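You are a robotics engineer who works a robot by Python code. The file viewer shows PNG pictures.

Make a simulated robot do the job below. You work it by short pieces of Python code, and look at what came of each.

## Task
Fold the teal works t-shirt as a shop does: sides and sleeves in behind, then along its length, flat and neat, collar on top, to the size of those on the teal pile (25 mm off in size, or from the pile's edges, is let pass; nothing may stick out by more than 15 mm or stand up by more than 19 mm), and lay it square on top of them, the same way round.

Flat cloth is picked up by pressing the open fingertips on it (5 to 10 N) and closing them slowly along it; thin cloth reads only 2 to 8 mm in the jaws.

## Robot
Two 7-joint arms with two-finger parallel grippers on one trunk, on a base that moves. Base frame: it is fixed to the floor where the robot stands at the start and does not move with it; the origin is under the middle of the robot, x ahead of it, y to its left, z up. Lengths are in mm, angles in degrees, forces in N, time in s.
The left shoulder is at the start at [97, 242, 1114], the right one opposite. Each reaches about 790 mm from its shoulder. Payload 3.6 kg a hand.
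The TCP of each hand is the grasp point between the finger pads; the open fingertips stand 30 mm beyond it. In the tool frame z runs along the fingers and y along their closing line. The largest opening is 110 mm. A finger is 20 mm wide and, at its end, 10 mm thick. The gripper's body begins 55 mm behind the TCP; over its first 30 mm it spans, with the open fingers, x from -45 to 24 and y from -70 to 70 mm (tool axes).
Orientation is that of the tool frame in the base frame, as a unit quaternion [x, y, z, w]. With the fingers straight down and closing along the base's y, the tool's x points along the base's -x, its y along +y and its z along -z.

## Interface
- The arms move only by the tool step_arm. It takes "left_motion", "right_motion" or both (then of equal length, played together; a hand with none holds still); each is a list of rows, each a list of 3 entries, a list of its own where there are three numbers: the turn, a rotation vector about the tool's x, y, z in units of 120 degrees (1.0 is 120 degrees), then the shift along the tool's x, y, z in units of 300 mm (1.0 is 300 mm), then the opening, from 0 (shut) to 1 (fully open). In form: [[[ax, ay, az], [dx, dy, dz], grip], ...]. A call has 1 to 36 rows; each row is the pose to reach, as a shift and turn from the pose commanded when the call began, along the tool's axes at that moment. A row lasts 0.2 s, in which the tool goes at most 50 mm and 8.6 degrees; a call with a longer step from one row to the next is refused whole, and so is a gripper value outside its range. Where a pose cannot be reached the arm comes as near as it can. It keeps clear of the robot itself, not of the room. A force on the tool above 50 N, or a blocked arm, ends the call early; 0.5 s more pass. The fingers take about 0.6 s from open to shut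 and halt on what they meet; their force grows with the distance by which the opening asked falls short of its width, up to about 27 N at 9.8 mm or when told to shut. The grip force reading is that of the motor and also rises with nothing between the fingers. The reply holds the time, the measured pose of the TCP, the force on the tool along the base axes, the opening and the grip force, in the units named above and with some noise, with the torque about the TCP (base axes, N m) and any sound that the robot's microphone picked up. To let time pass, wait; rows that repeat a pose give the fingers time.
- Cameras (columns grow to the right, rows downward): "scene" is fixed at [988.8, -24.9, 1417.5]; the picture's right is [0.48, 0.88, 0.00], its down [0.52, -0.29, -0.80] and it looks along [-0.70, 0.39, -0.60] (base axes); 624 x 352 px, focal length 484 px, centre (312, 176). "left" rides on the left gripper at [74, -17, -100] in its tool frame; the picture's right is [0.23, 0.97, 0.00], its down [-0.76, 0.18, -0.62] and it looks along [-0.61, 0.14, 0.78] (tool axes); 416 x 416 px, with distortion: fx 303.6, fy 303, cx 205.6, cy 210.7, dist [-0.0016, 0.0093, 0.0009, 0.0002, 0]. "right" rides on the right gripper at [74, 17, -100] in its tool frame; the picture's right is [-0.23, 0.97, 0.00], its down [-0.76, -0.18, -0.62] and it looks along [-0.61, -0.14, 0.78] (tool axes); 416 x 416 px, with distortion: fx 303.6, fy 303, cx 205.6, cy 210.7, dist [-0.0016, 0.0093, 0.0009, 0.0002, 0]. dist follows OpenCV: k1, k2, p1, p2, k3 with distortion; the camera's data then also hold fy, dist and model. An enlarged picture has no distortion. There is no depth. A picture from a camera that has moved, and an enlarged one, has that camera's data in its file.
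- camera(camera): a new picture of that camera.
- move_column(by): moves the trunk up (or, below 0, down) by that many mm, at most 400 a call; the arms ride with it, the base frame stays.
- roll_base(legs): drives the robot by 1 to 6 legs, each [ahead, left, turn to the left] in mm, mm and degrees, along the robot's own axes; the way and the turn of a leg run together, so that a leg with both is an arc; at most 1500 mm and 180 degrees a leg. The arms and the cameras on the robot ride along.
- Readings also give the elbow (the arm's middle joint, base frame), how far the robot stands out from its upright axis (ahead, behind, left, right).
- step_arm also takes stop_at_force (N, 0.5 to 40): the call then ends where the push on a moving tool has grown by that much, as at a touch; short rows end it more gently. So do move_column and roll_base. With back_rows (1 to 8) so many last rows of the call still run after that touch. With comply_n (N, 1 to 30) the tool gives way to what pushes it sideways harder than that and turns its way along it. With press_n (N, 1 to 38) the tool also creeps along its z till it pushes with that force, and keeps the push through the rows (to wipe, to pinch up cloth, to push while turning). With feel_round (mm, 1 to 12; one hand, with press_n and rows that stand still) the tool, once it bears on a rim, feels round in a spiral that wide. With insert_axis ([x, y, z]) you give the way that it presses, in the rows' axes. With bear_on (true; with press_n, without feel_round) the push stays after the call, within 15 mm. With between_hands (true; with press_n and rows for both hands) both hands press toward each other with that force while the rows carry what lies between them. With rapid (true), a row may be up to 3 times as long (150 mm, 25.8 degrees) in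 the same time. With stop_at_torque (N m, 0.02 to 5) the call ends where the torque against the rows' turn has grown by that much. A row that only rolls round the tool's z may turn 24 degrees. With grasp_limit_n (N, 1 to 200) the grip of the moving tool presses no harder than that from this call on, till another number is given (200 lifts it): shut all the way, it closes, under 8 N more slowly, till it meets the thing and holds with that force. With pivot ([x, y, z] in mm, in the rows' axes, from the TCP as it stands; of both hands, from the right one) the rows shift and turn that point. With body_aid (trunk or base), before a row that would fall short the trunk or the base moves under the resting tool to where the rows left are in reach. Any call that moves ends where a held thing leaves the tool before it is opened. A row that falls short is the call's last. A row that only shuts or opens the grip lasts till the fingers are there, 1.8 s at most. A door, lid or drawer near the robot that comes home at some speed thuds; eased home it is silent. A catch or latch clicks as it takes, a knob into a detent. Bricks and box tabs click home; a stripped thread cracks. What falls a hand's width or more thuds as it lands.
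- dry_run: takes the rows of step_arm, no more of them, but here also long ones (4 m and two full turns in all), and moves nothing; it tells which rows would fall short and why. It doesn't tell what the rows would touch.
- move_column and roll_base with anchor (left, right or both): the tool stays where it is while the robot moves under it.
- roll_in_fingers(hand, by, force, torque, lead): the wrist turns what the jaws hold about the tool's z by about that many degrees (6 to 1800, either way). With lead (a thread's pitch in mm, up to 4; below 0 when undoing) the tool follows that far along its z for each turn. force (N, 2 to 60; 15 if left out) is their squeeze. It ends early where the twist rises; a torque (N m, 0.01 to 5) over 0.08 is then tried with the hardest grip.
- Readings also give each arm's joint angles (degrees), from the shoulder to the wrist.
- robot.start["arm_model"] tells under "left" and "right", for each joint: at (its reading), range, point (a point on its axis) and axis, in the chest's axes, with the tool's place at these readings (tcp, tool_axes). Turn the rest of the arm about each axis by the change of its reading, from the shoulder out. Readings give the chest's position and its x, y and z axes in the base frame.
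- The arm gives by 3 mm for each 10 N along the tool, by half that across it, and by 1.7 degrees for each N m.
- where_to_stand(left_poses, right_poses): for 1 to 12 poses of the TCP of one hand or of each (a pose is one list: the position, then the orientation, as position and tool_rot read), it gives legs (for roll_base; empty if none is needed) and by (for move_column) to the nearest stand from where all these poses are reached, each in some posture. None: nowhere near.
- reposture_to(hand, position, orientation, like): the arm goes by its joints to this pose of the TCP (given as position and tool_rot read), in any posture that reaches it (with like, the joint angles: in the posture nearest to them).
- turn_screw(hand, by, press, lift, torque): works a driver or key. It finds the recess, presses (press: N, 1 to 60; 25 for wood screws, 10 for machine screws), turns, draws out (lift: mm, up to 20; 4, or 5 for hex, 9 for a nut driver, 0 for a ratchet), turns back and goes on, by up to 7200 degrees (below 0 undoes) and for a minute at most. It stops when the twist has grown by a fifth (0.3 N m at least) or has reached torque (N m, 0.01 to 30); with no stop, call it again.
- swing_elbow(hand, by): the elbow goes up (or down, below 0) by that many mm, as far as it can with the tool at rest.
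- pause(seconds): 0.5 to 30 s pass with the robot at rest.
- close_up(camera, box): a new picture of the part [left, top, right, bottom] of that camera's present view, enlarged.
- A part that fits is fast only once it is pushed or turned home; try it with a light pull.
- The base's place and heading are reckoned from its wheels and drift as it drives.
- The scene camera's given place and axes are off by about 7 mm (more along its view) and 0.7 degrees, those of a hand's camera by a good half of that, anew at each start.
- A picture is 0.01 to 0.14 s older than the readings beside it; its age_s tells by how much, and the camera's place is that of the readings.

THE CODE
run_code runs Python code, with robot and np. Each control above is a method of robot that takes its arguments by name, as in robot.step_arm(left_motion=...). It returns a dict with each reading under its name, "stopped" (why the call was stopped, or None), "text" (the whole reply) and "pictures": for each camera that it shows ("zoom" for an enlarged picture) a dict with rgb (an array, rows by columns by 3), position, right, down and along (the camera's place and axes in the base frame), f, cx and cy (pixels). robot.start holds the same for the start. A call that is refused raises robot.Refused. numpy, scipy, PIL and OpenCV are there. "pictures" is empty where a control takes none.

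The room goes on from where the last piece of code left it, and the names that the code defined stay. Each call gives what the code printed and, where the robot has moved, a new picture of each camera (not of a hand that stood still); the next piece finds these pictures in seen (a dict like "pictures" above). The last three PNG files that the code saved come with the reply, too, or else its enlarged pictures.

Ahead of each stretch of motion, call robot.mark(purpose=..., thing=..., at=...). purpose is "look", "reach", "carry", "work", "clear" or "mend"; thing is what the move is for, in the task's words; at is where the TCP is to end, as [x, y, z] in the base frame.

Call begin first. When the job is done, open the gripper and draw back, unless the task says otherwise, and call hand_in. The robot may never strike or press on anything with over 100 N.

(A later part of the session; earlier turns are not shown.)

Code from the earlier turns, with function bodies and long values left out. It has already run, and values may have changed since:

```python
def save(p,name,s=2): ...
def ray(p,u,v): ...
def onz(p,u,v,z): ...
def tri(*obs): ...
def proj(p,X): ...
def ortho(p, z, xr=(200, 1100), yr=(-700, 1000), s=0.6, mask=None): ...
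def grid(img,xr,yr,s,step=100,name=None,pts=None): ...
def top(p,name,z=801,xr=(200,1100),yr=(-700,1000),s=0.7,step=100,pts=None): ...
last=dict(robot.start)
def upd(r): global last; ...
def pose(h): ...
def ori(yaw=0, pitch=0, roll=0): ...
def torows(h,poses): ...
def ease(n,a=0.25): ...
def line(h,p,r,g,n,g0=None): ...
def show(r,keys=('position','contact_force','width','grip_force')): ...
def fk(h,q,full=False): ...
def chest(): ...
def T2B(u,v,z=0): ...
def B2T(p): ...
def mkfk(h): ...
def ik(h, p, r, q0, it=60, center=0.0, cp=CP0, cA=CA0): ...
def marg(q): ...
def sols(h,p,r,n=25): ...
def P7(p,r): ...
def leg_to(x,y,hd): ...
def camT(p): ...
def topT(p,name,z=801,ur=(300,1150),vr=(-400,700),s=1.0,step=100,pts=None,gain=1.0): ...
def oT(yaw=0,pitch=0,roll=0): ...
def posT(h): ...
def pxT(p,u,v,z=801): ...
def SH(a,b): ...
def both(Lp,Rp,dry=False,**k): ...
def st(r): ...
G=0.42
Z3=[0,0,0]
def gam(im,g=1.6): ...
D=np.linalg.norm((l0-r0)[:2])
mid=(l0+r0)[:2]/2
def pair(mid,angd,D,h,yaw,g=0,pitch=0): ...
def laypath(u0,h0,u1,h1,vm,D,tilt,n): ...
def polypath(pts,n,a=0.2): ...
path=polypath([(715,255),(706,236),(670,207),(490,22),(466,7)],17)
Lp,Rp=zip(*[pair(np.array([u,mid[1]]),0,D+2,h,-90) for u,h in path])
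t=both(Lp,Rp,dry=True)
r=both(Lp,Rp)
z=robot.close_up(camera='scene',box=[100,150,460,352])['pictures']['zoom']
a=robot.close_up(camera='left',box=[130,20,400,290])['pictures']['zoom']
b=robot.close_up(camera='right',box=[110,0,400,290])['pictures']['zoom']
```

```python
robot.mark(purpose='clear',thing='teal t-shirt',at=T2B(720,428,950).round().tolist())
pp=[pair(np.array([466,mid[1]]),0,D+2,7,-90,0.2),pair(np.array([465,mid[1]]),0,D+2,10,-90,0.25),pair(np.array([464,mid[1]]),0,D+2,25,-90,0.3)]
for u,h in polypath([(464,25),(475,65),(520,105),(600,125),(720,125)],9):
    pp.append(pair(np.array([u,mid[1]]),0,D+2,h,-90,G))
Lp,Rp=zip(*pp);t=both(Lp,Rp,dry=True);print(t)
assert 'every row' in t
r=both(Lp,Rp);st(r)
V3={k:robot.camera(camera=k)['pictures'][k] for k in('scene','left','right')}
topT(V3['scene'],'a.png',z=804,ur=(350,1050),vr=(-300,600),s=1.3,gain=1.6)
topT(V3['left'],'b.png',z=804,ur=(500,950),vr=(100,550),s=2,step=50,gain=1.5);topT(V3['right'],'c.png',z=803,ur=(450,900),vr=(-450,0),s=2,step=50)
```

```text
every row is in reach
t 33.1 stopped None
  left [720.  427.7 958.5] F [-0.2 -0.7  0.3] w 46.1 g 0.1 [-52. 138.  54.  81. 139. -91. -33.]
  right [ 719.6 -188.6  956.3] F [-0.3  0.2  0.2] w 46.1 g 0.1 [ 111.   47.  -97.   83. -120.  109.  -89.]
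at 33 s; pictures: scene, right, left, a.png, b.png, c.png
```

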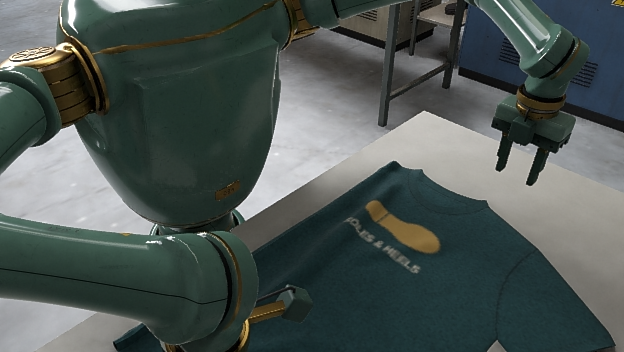

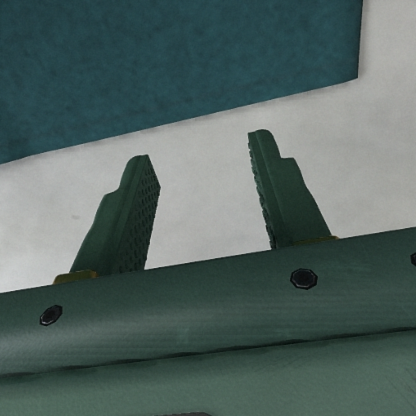

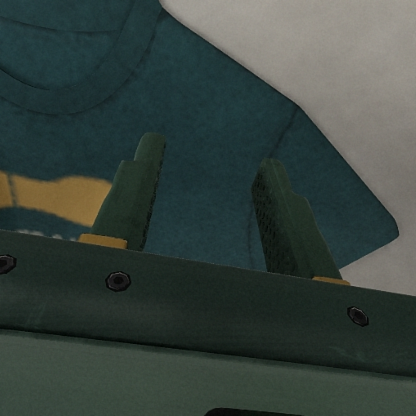

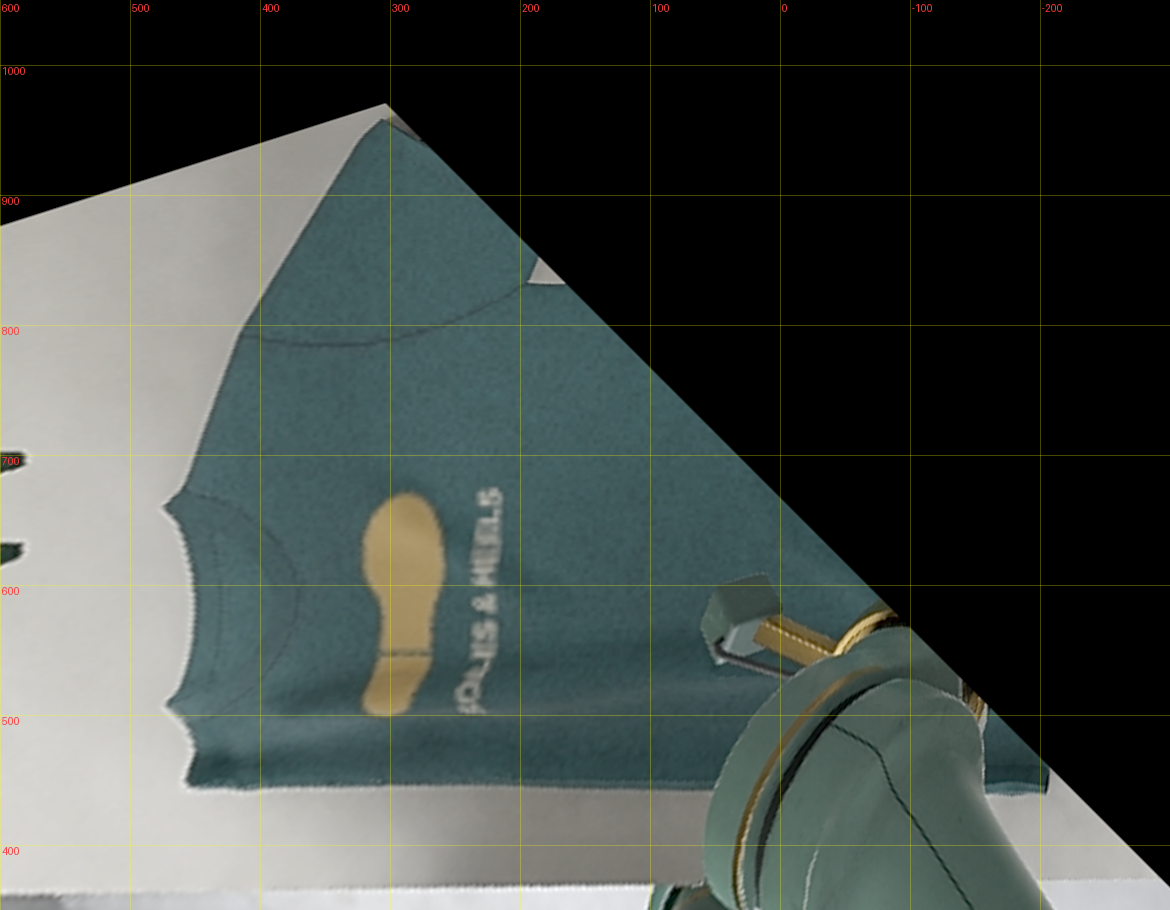

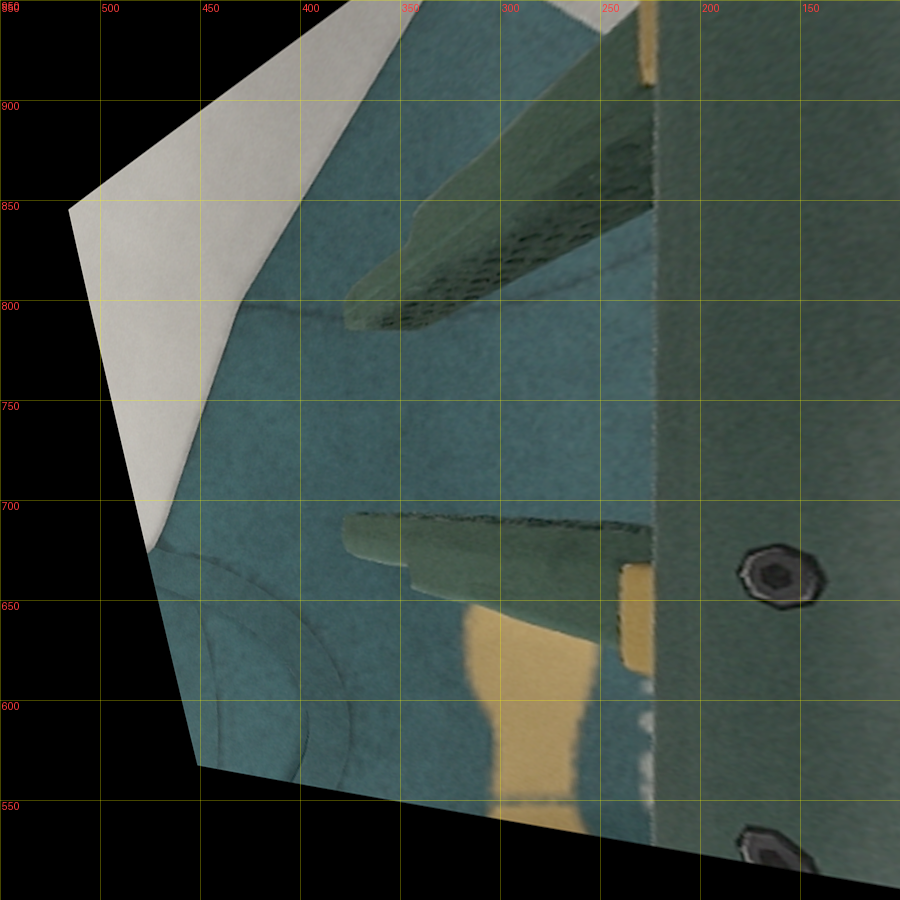

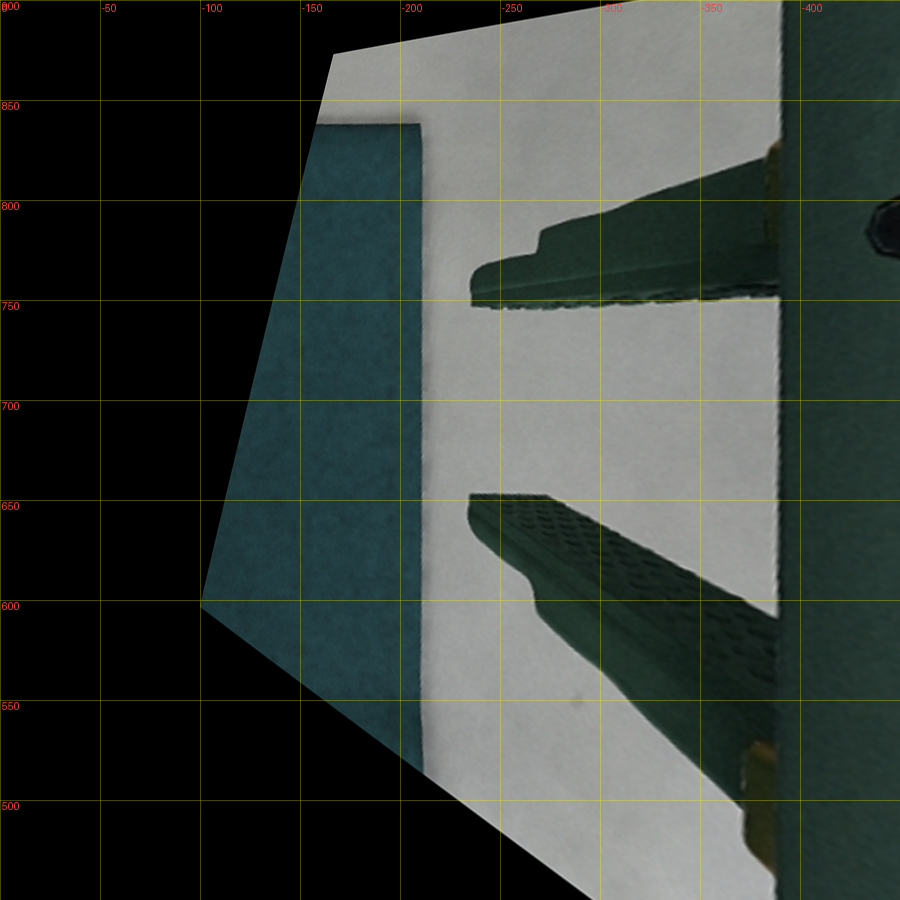

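```python
z=robot.close_up(camera='scene',box=[270,140,470,253])['pictures']['zoom'];save(gam(z['rgb'],1.7),'a.png',2)
z=robot.close_up(camera='scene',box=[95,300,187,352])['pictures']['zoom'];save(gam(z['rgb'],1.7),'b.png',1)
lp=pair(np.array([730,120.]),0,616,10,-90,G)
print(both(line('left',lp[0][0],lp[0][1],G,4),line('right',lp[1][0],lp[1][1],G,4),dry=True))
```

```text
every row is in reach
at 33 s; pictures: scene, a.png, b.png
```

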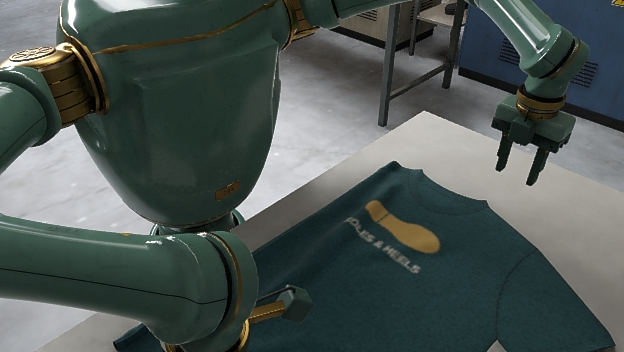

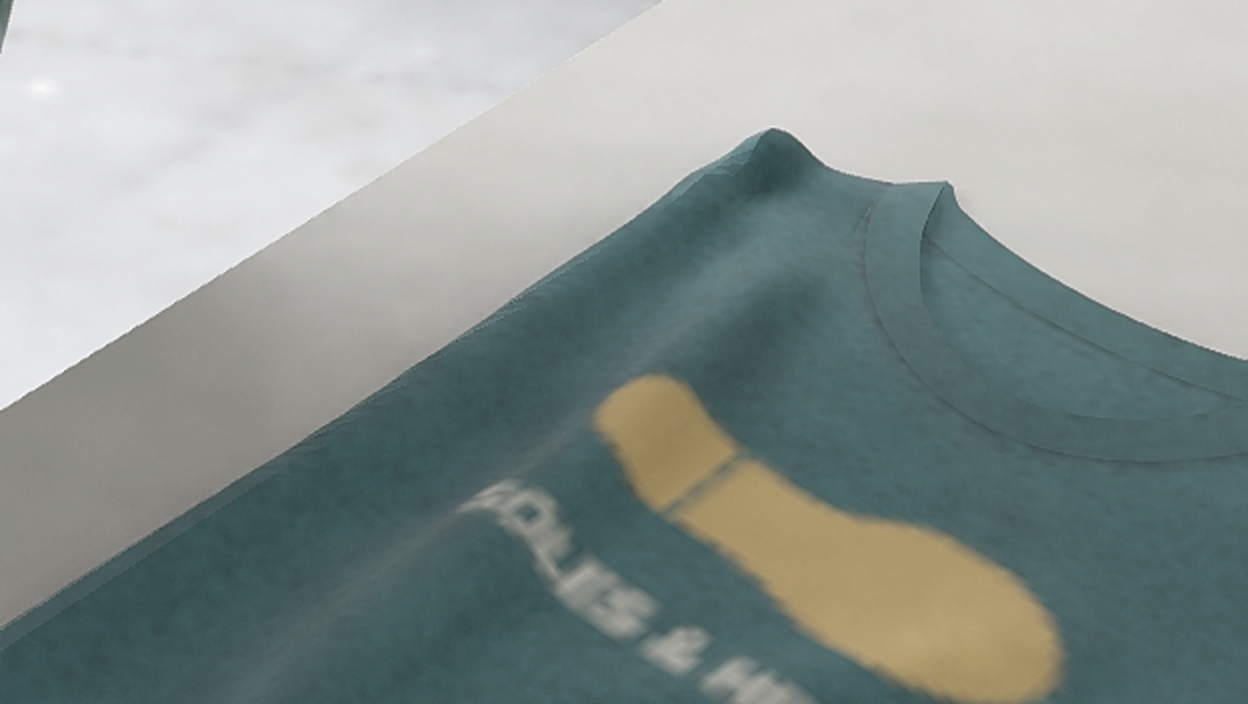

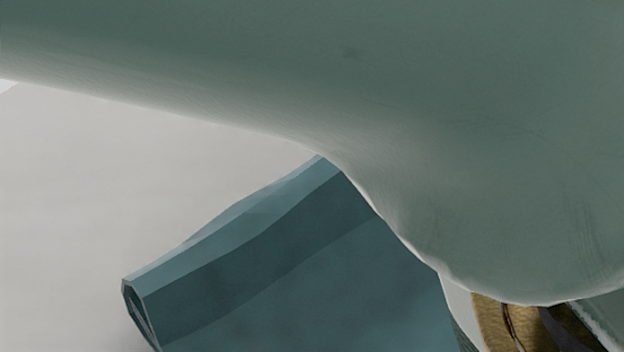

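```python
robot.mark(purpose='reach',thing='teal t-shirt, far fold line',at=T2B(730,428,834).round().tolist())
lp=pair(np.array([730,120.]),0,616,9,-90,G)
r=both(line('left',lp[0][0],lp[0][1],G,5),line('right',lp[1][0],lp[1][1],G,5));st(r)
rows=[[Z3,Z3,G]]*7
r=upd(robot.step_arm(left_motion=rows,right_motion=rows,press_n=7));st(r)
if min(last['left_contact_force'][2],last['right_contact_force'][2])>4.5:
    robot.mark(purpose='work',thing='teal t-shirt, pinch far fold line',at=list(last['left_position']))
    rows=[[Z3,Z3,float(g)] for g in (0.34,0.26,0.18,0.10,0,0)]
    r=upd(robot.step_arm(left_motion=rows,right_motion=rows,press_n=7));st(r)
```

```text
t 34.7 stopped None
  left [730.8 428.3 843.3] F [-0.2 -0.2  0.1] w 46.1 g 0.1 [-66. 141.  53.  76. 129. -76. -39.]
  right [ 730.  -187.6  840.8] F [ 0.  -0.2  0.4] w 46.1 g 0.0 [  97.   44.  -96.   77. -120.   95.  -85.]
t 36.2 stopped None
  left [730.7 427.9 833.3] F [-1.1  0.3  8.2] w 46.1 g 0.0 [-67. 142.  53.  75. 129. -75. -40.]
  right [ 729.6 -188.   831.1] F [ 0.7 -0.7  6.8] w 46.1 g 0.1 [  96.   44.  -96.   76. -120.   93.  -85.]
t 43.7 stopped None
  left [730.  428.  833.5] F [-1.7  0.3  7.5] w 4.3 g 8.8 [-67. 142.  53.  75. 128. -75. -40.]
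  right [ 729.7 -187.8  831.1] F [0.2 1.1 6.7] w 4.3 g 27.2 [  96.   44.  -96.   76. -120.   93.  -85.]
at 44 s; pictures: scene, right, left
```

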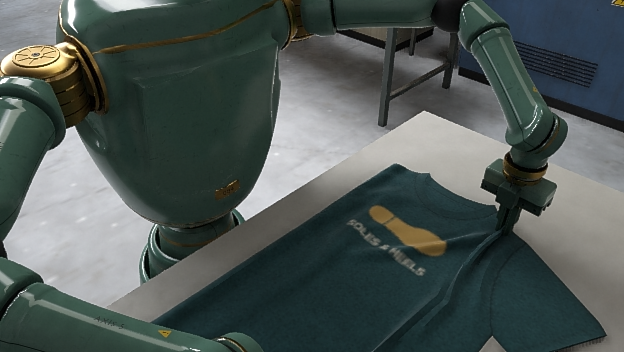

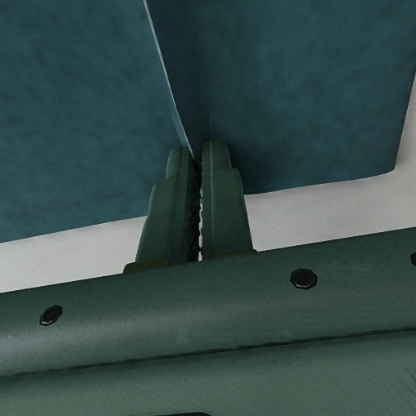

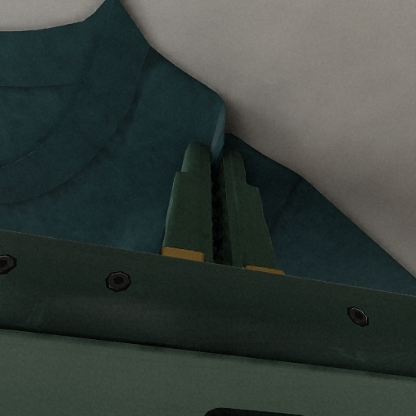

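```python
topT(seen['scene'],'a.png',z=804,ur=(350,1050),vr=(-300,600),s=1.3,gain=1.6)
z=robot.close_up(camera='scene',box=[320,140,620,310])['pictures']['zoom'];save(gam(z['rgb'],1.7),'b.png',2)
```

```text
at 44 s; pictures: a.png, b.png
```

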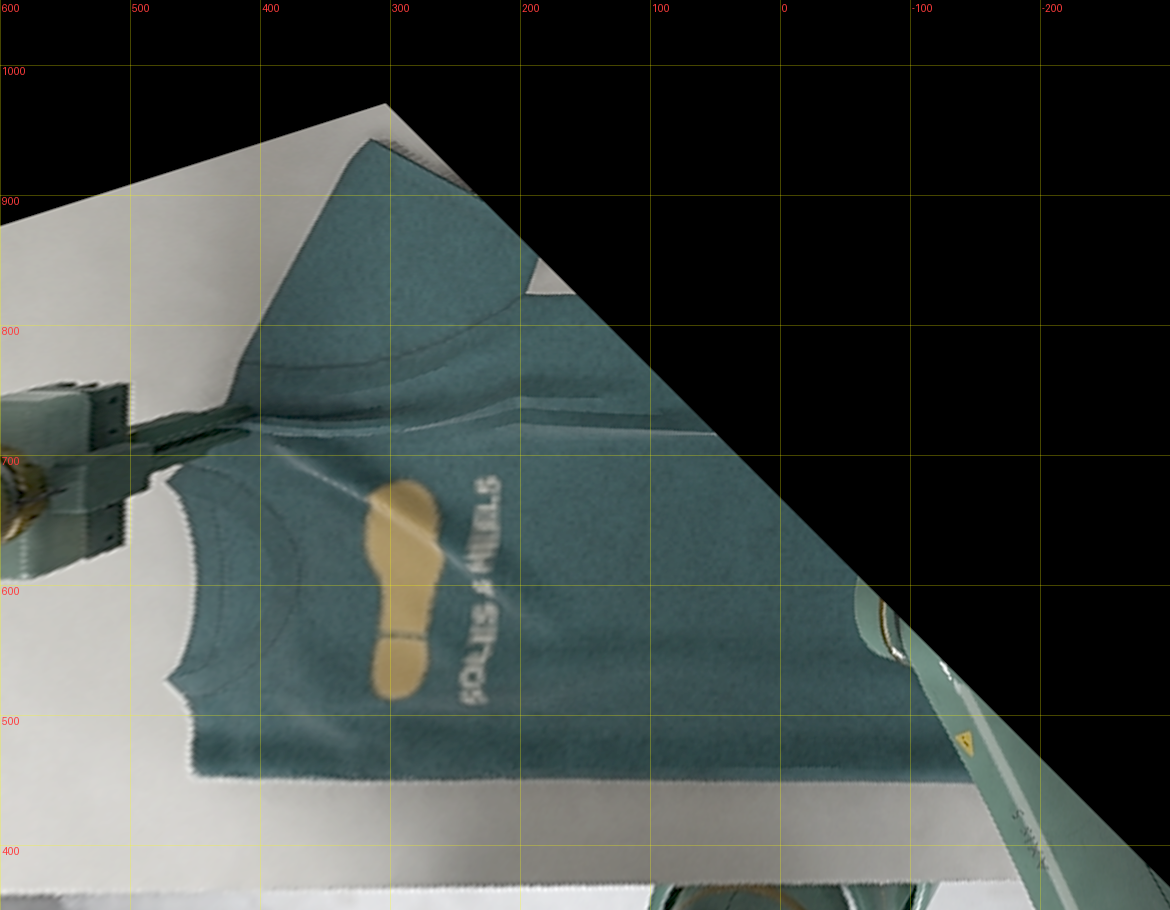

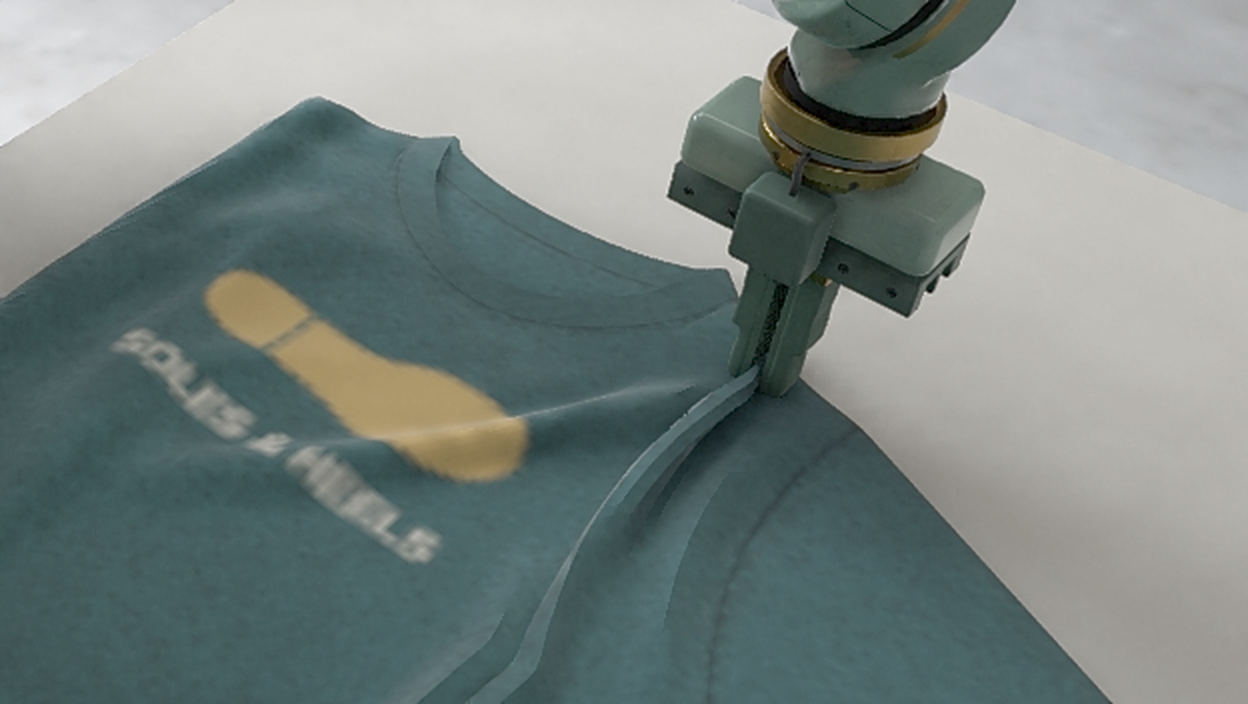

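```python
path=polypath([(730,0),(727,30),(718,69),(687,131),(643,183),(588,222),(540,233),(492,233)],15)
Lp,Rp=zip(*[pair(np.array([u,120.]),0,616+2*min(1,h/100),h,-90) for u,h in path]);t=both(Lp,Rp,dry=True);print(t)
assert 'every row' in t
robot.mark(purpose='work',thing='teal t-shirt, fold far side under',at=Lp[-1][0].round().tolist())
r=both(Lp,Rp);st(r)
V4={k:robot.camera(camera=k)['pictures'][k] for k in('scene','left','right')}
save(gam(V4['scene']['rgb'],1.5),'a.png',2)
a=robot.close_up(camera='left',box=[130,20,400,290])['pictures']['zoom'];b=robot.close_up(camera='right',box=[110,0,400,290])['pictures']['zoom']
save(np.hstack([gam(a['rgb'],1.8),gam(b['rgb'])]),'c.png',1.5)
```

```text
every row is in reach
t 47.2 stopped None
  left [ 492.9  428.  1064.2] F [ 0.1 -0.8 -0.5] w 4.0 g 8.7 [  -5.  113.   39.  130.  155. -110.   -3.]
  right [ 491.9 -187.9 1060.5] F [ 0.   0.8 -0.3] w 4.3 g 26.9 [ 131.   74.  -90.  132. -114.  132.  -76.]
at 48 s; pictures: scene, right, left, a.png, c.png
```

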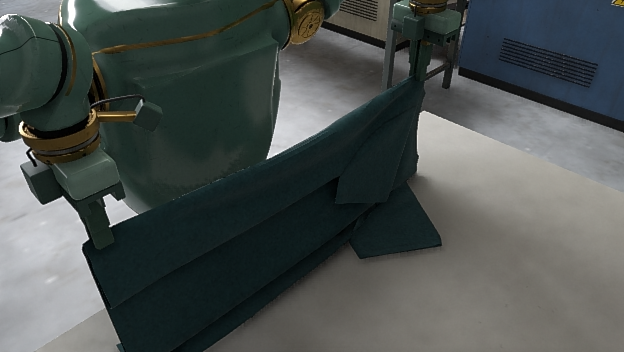

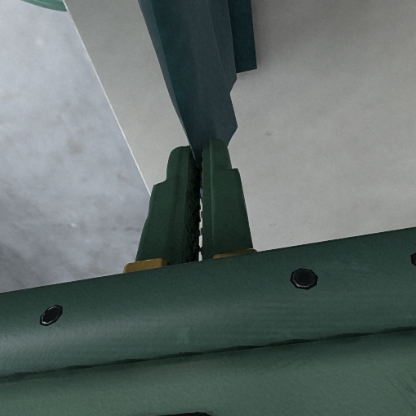

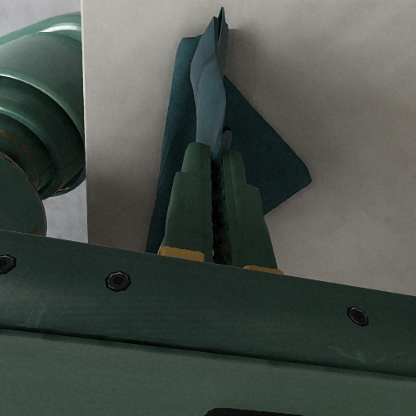

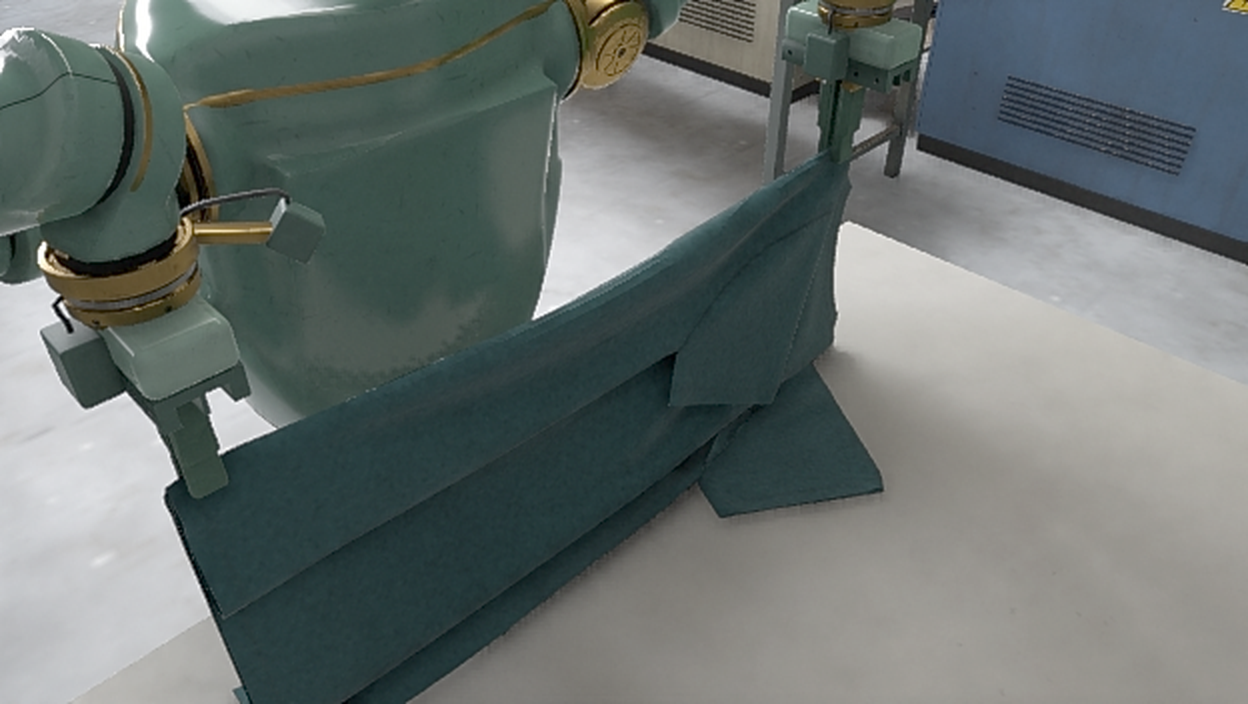

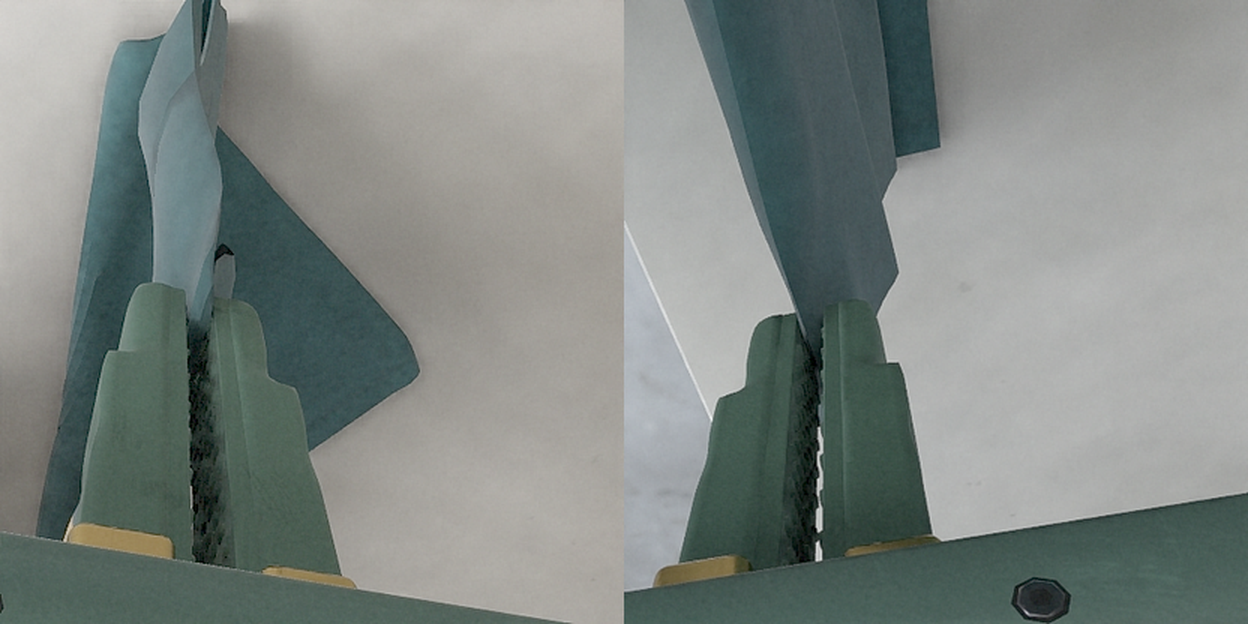

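```python
Sc=V4['scene']
for n,(u,v) in dict(tip=(441,245),cuff=(360,258),pit=(349,241),flap=(205,351)).items(): print(n,pxT(Sc,u,v,802))
print('tip L',pxT(V4['left'],311,181,802),'edge L',pxT(V4['left'],182,38,808),pxT(V4['left'],146,250,808),'flap R',pxT(V4['right'],256,68,802))
def onu(p,px,py,u):
    o,d=ray(camT(p),px,py);return (o+d*(u-o[0])/d[0]).round(1)
for n,(u,v) in dict(fartip=(387,202),farcuff=(335,203),farpit=(338,177),hemc=(112,308),ridge=(265,161)).items(): print(n,onu(Sc,u,v,492),onu(Sc,u,v,505))
z=robot.close_up(camera='scene',box=[260,130,480,280])['pictures']['zoom'];save(gam(z['rgb'],2.0),'a.png',2)
topT(V4['left'],'b.png',z=803,ur=(350,750),vr=(100,520),s=2,step=50,gain=1.5)
```

```text
tip [666.3 304.9 802. ]
cuff [584.6 178.2 802. ]
pit [543.2 196.1 802. ]
flap [ 546. -118.  802.]
tip L [672.  306.2 802. ] edge L [462.4 441.  808. ] [460.1 119.4 808. ] flap R [ 543.8 -210.5  802. ]
fartip [492.  379.6 755.7] [505.  360.1 774.8]
farcuff [492.  212.2 851.5] [505.  197.5 867.8]
farpit [492.  217.6 907.8] [505.  202.8 922.5]
hemc [ 492.  -200.7  924. ] [ 505.  -203.5  938.2]
ridge [ 492.    57.6 1020.7] [ 505.    47.4 1032.2]
at 48 s; pictures: a.png, b.png
```

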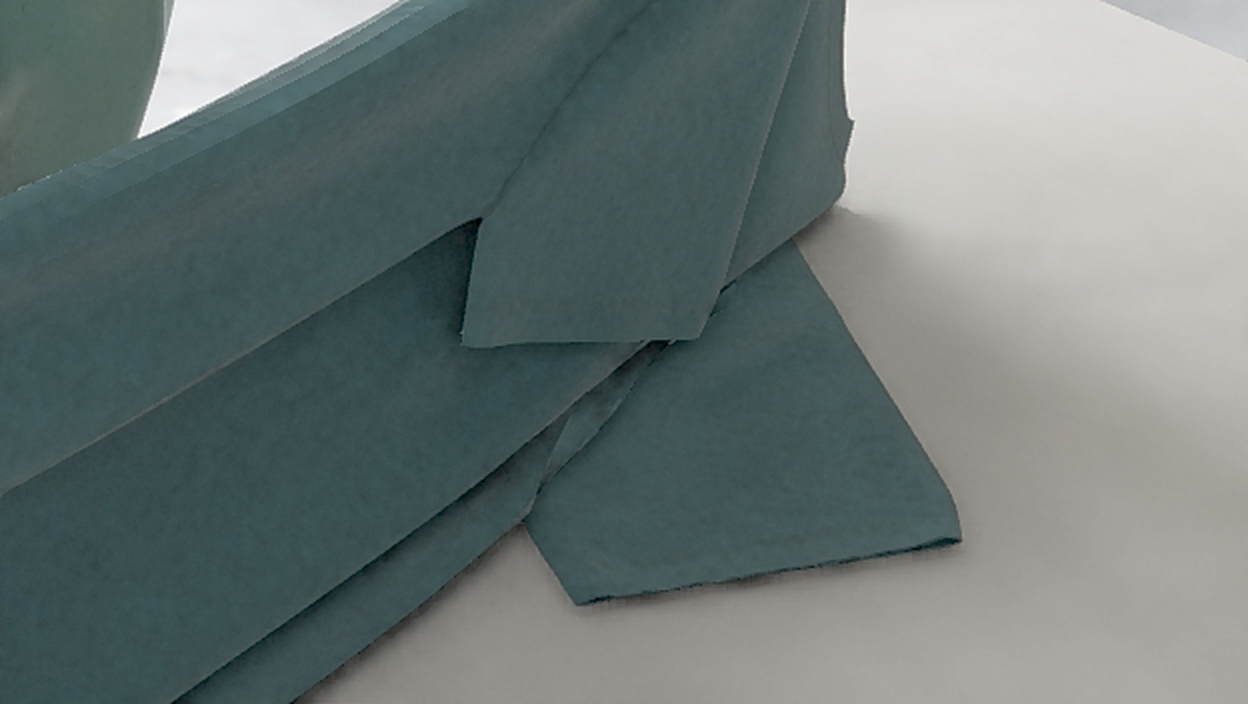

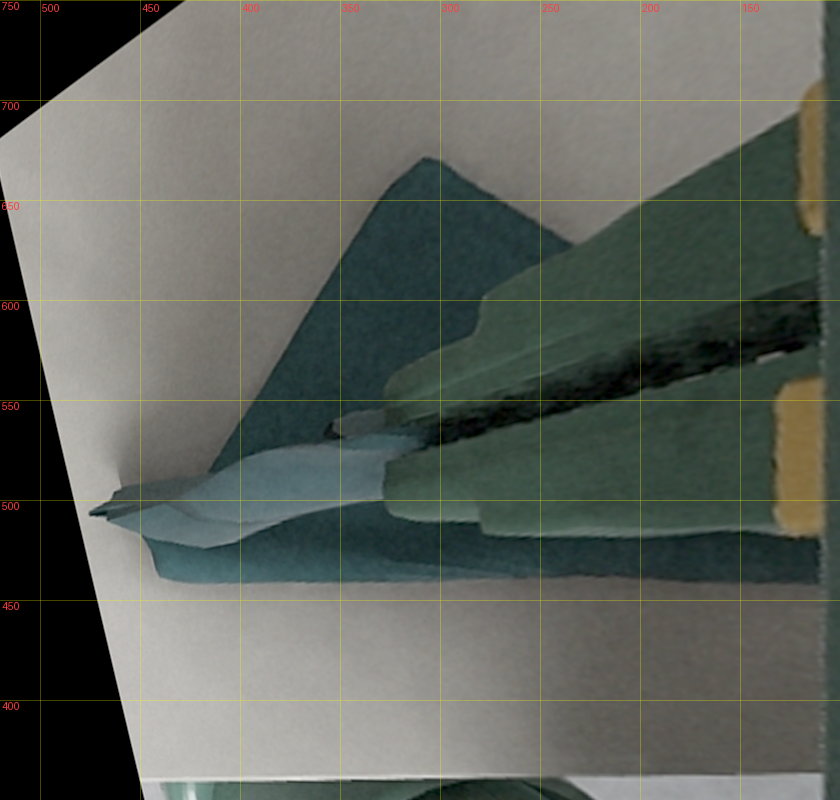

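```python
path=polypath([(492,233),(478,252),(462,263)],4)
Lp,Rp=zip(*[pair(np.array([u,120.]),0,618,h,-90) for u,h in path]);t=both(Lp,Rp,dry=True);print(t)
assert 'every row' in t
robot.mark(purpose='work',thing='teal t-shirt, fold far side under',at=Lp[-1][0].round().tolist())
r=both(Lp,Rp);st(r)
V5={k:robot.camera(camera=k)['pictures'][k] for k in('scene','left','right')}
save(gam(V5['scene']['rgb'],1.7),'a.png',2)
Zs=robot.close_up(camera='scene',box=[260,130,480,280])['pictures']['zoom'];save(gam(Zs['rgb'],2.0),'c.png',2)
topT(V5['left'],'b.png',z=803,ur=(350,750),vr=(100,520),s=2,step=50,gain=1.5)
```

```text
every row is in reach
t 49.6 stopped None
  left [ 461.4  428.1 1097.4] F [-0.3 -0.8 -0.1] w 4.0 g 8.7 [  13.  117.   28.  132.  164. -111.   -6.]
  right [ 461.6 -188.1 1094.3] F [-0.1  0.9 -0.3] w 4.3 g 27.5 [ 137.   75.  -87.  134. -111.  140.  -79.]
at 51 s; pictures: scene, right, left, a.png, c.png, b.png
```

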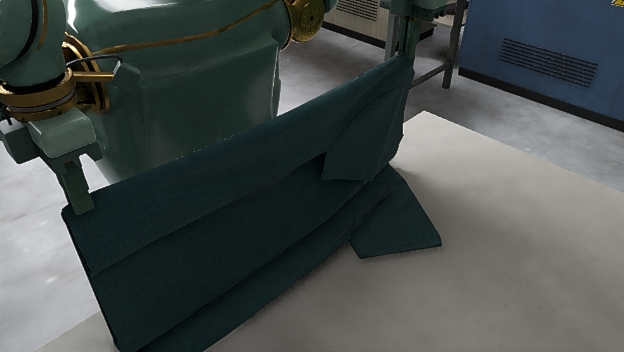

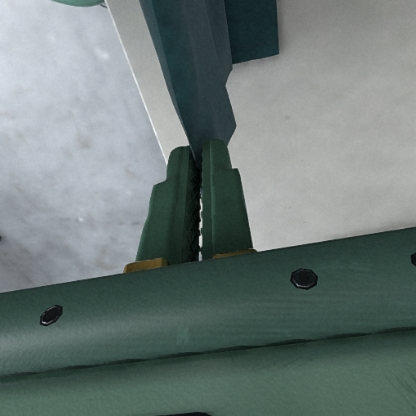

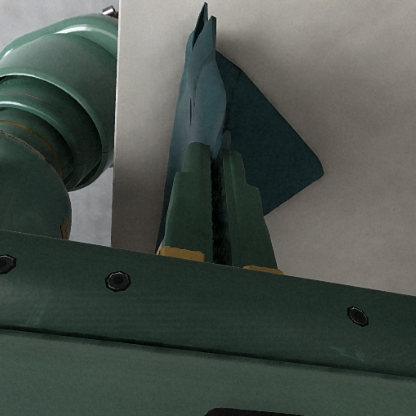

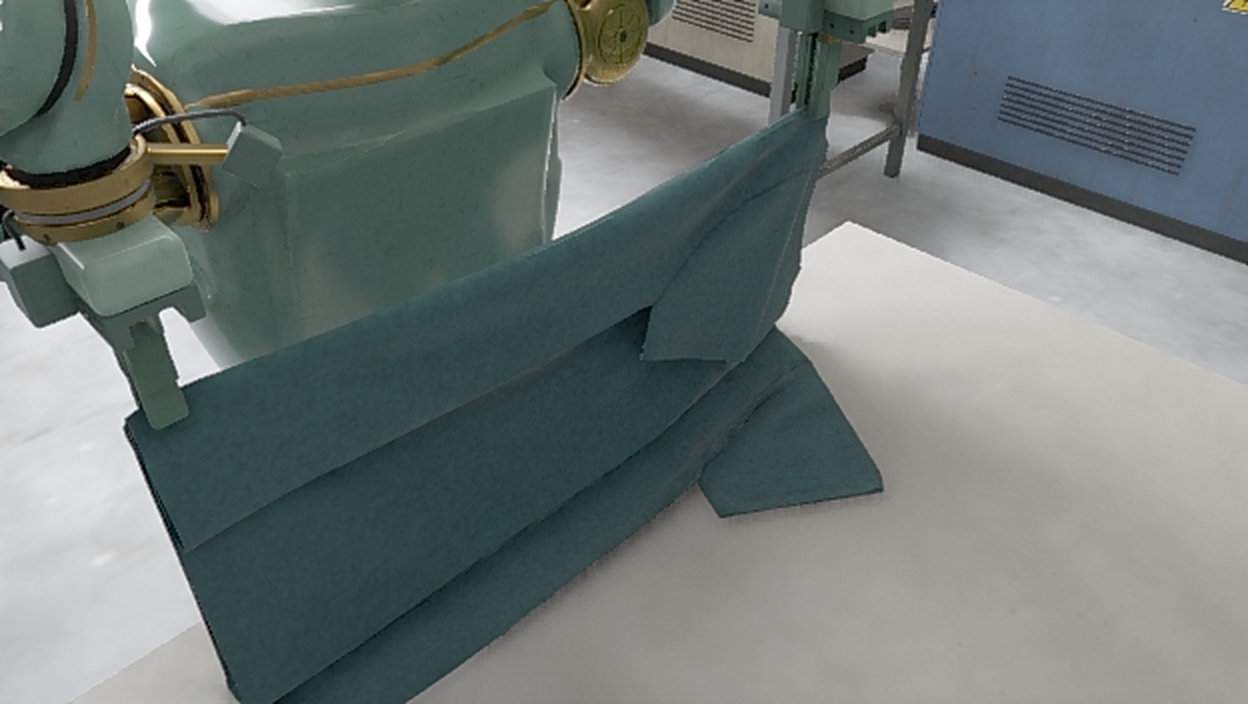

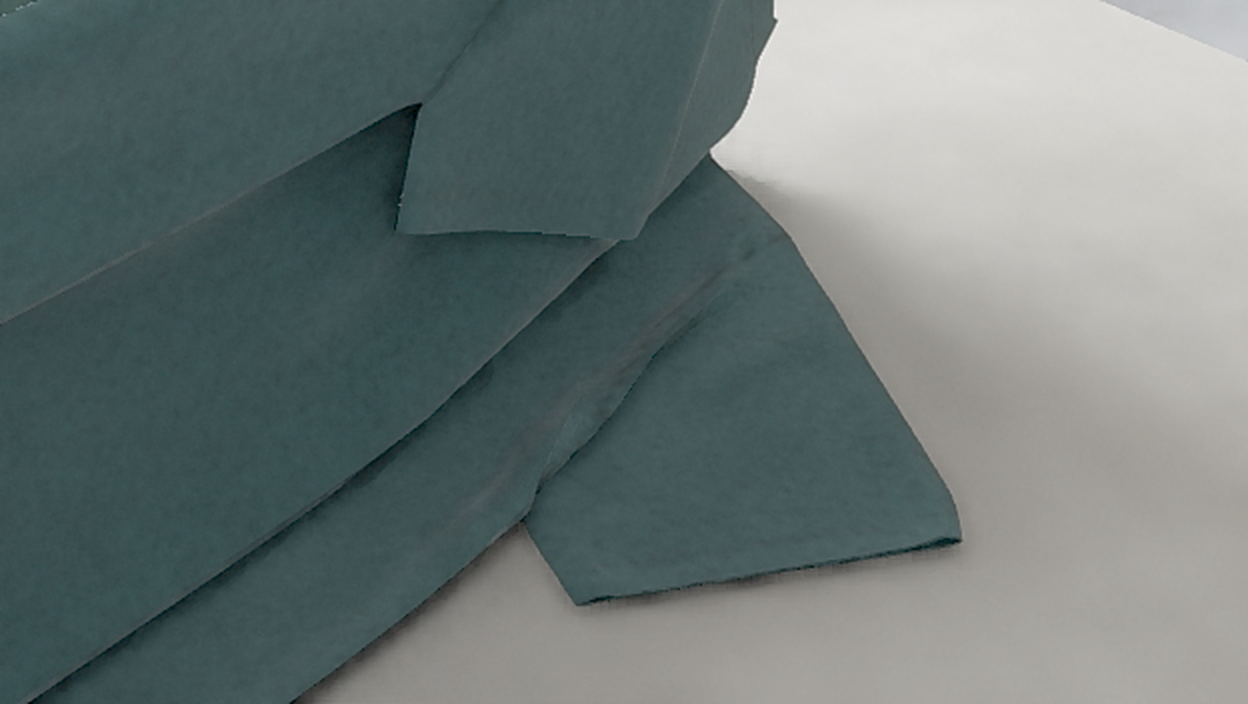

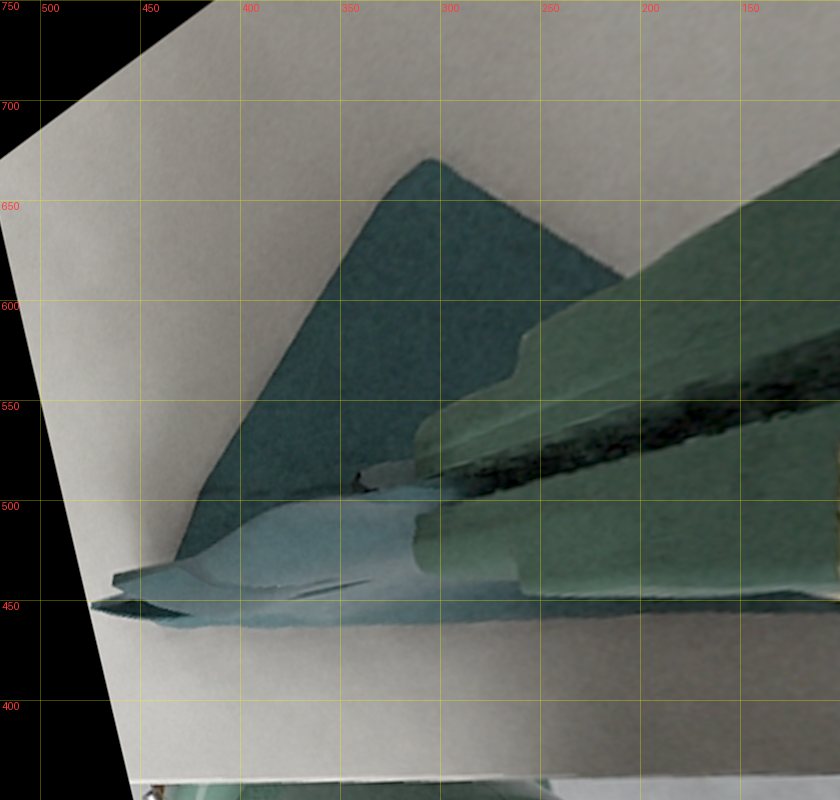

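```python
for u in (480,490,500): print(onu(Zs,637/2,238/2,u))
path=polypath([(462,263),(464,236),(475,222),(525,191),(698,20),(712,8)],19)
def far_lay(tilt):
    return zip(*[pair(np.array([u,120.]),0,618,h,-90,0,-tilt*np.clip((u-520)/192,0,1)) for u,h in path])
for tilt in (0,15,22,30):
    Lp,Rp=far_lay(tilt);print(tilt,both(Lp,Rp,dry=True))
```

```text
[480.  337.8 828.7]
[490.  324.1 841.4]
[500.  310.4 854.1]
0 every row is in reach
15 left hand would fall short: row 18, 19 (row 18: joint 1, 2 at its end (1 is at the shoulder); short by 7.0 mm and 0.0 degrees; another posture of the arm reaches the last pose; with body_aid the robot looks for a place from which the rows are in reach)
22 left hand would fall short: row 17, 18, 19 (row 17: joint 1, 2 at its end (1 is at the shoulder); short by 16.0 mm and 1.0 degrees; another posture of the arm reaches the last pose; with body_aid the robot looks for a place from which the rows are in reach)
30 left hand would fall short: row 16, 17, 18, 19 (row 16: joint 1, 2 at its end (1 is at the shoulder); short by 19.0 mm and 2.0 degrees; the last pose is in reach with the trunk moved by -100.0 mm; with body_aid the robot looks for a place from which the rows are in reach)
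at 51 s; pictures: scene
```

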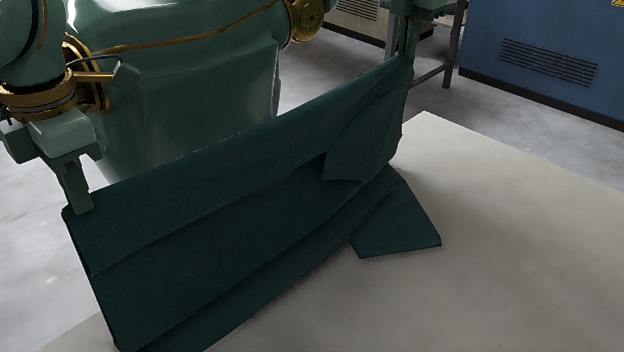

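```python
Lp,_=far_lay(9);_,Rp=far_lay(22);t=both(Lp,Rp,dry=True);print(t)
assert 'every row' in t
robot.mark(purpose='work',thing='teal t-shirt, fold far side under',at=Lp[-1][0].round().tolist())
r=both(Lp,Rp);st(r)
V6={k:robot.camera(camera=k)['pictures'][k] for k in('scene','left','right')}
topT(V6['scene'],'a.png',z=808,ur=(350,900),vr=(-300,600),s=1.3,gain=1.6)
z=robot.close_up(camera='scene',box=[260,140,620,343])['pictures']['zoom'];save(gam(z['rgb'],1.7),'b.png',2)
a=robot.close_up(camera='left',box=[60,0,350,290])['pictures']['zoom'];b=robot.close_up(camera='right',box=[30,0,320,290])['pictures']['zoom']
save(np.hstack([gam(a['rgb'],1.8),gam(b['rgb'])]),'c.png',1.5)
```

```text
every row is in reach
t 55.7 stopped None
  left [718.9 429.4 842.9] F [-0.8 -0.6  0.3] w 4.0 g 8.8 [-64. 147.  45.  69. 144. -82. -44.]
  right [ 724.1 -189.5  838.1] F [-0.3  0.6  0.6] w 4.3 g 26.7 [  99.   28. -108.   48. -110.  116. -111.]
at 56 s; pictures: scene, right, left, a.png, b.png, c.png
```

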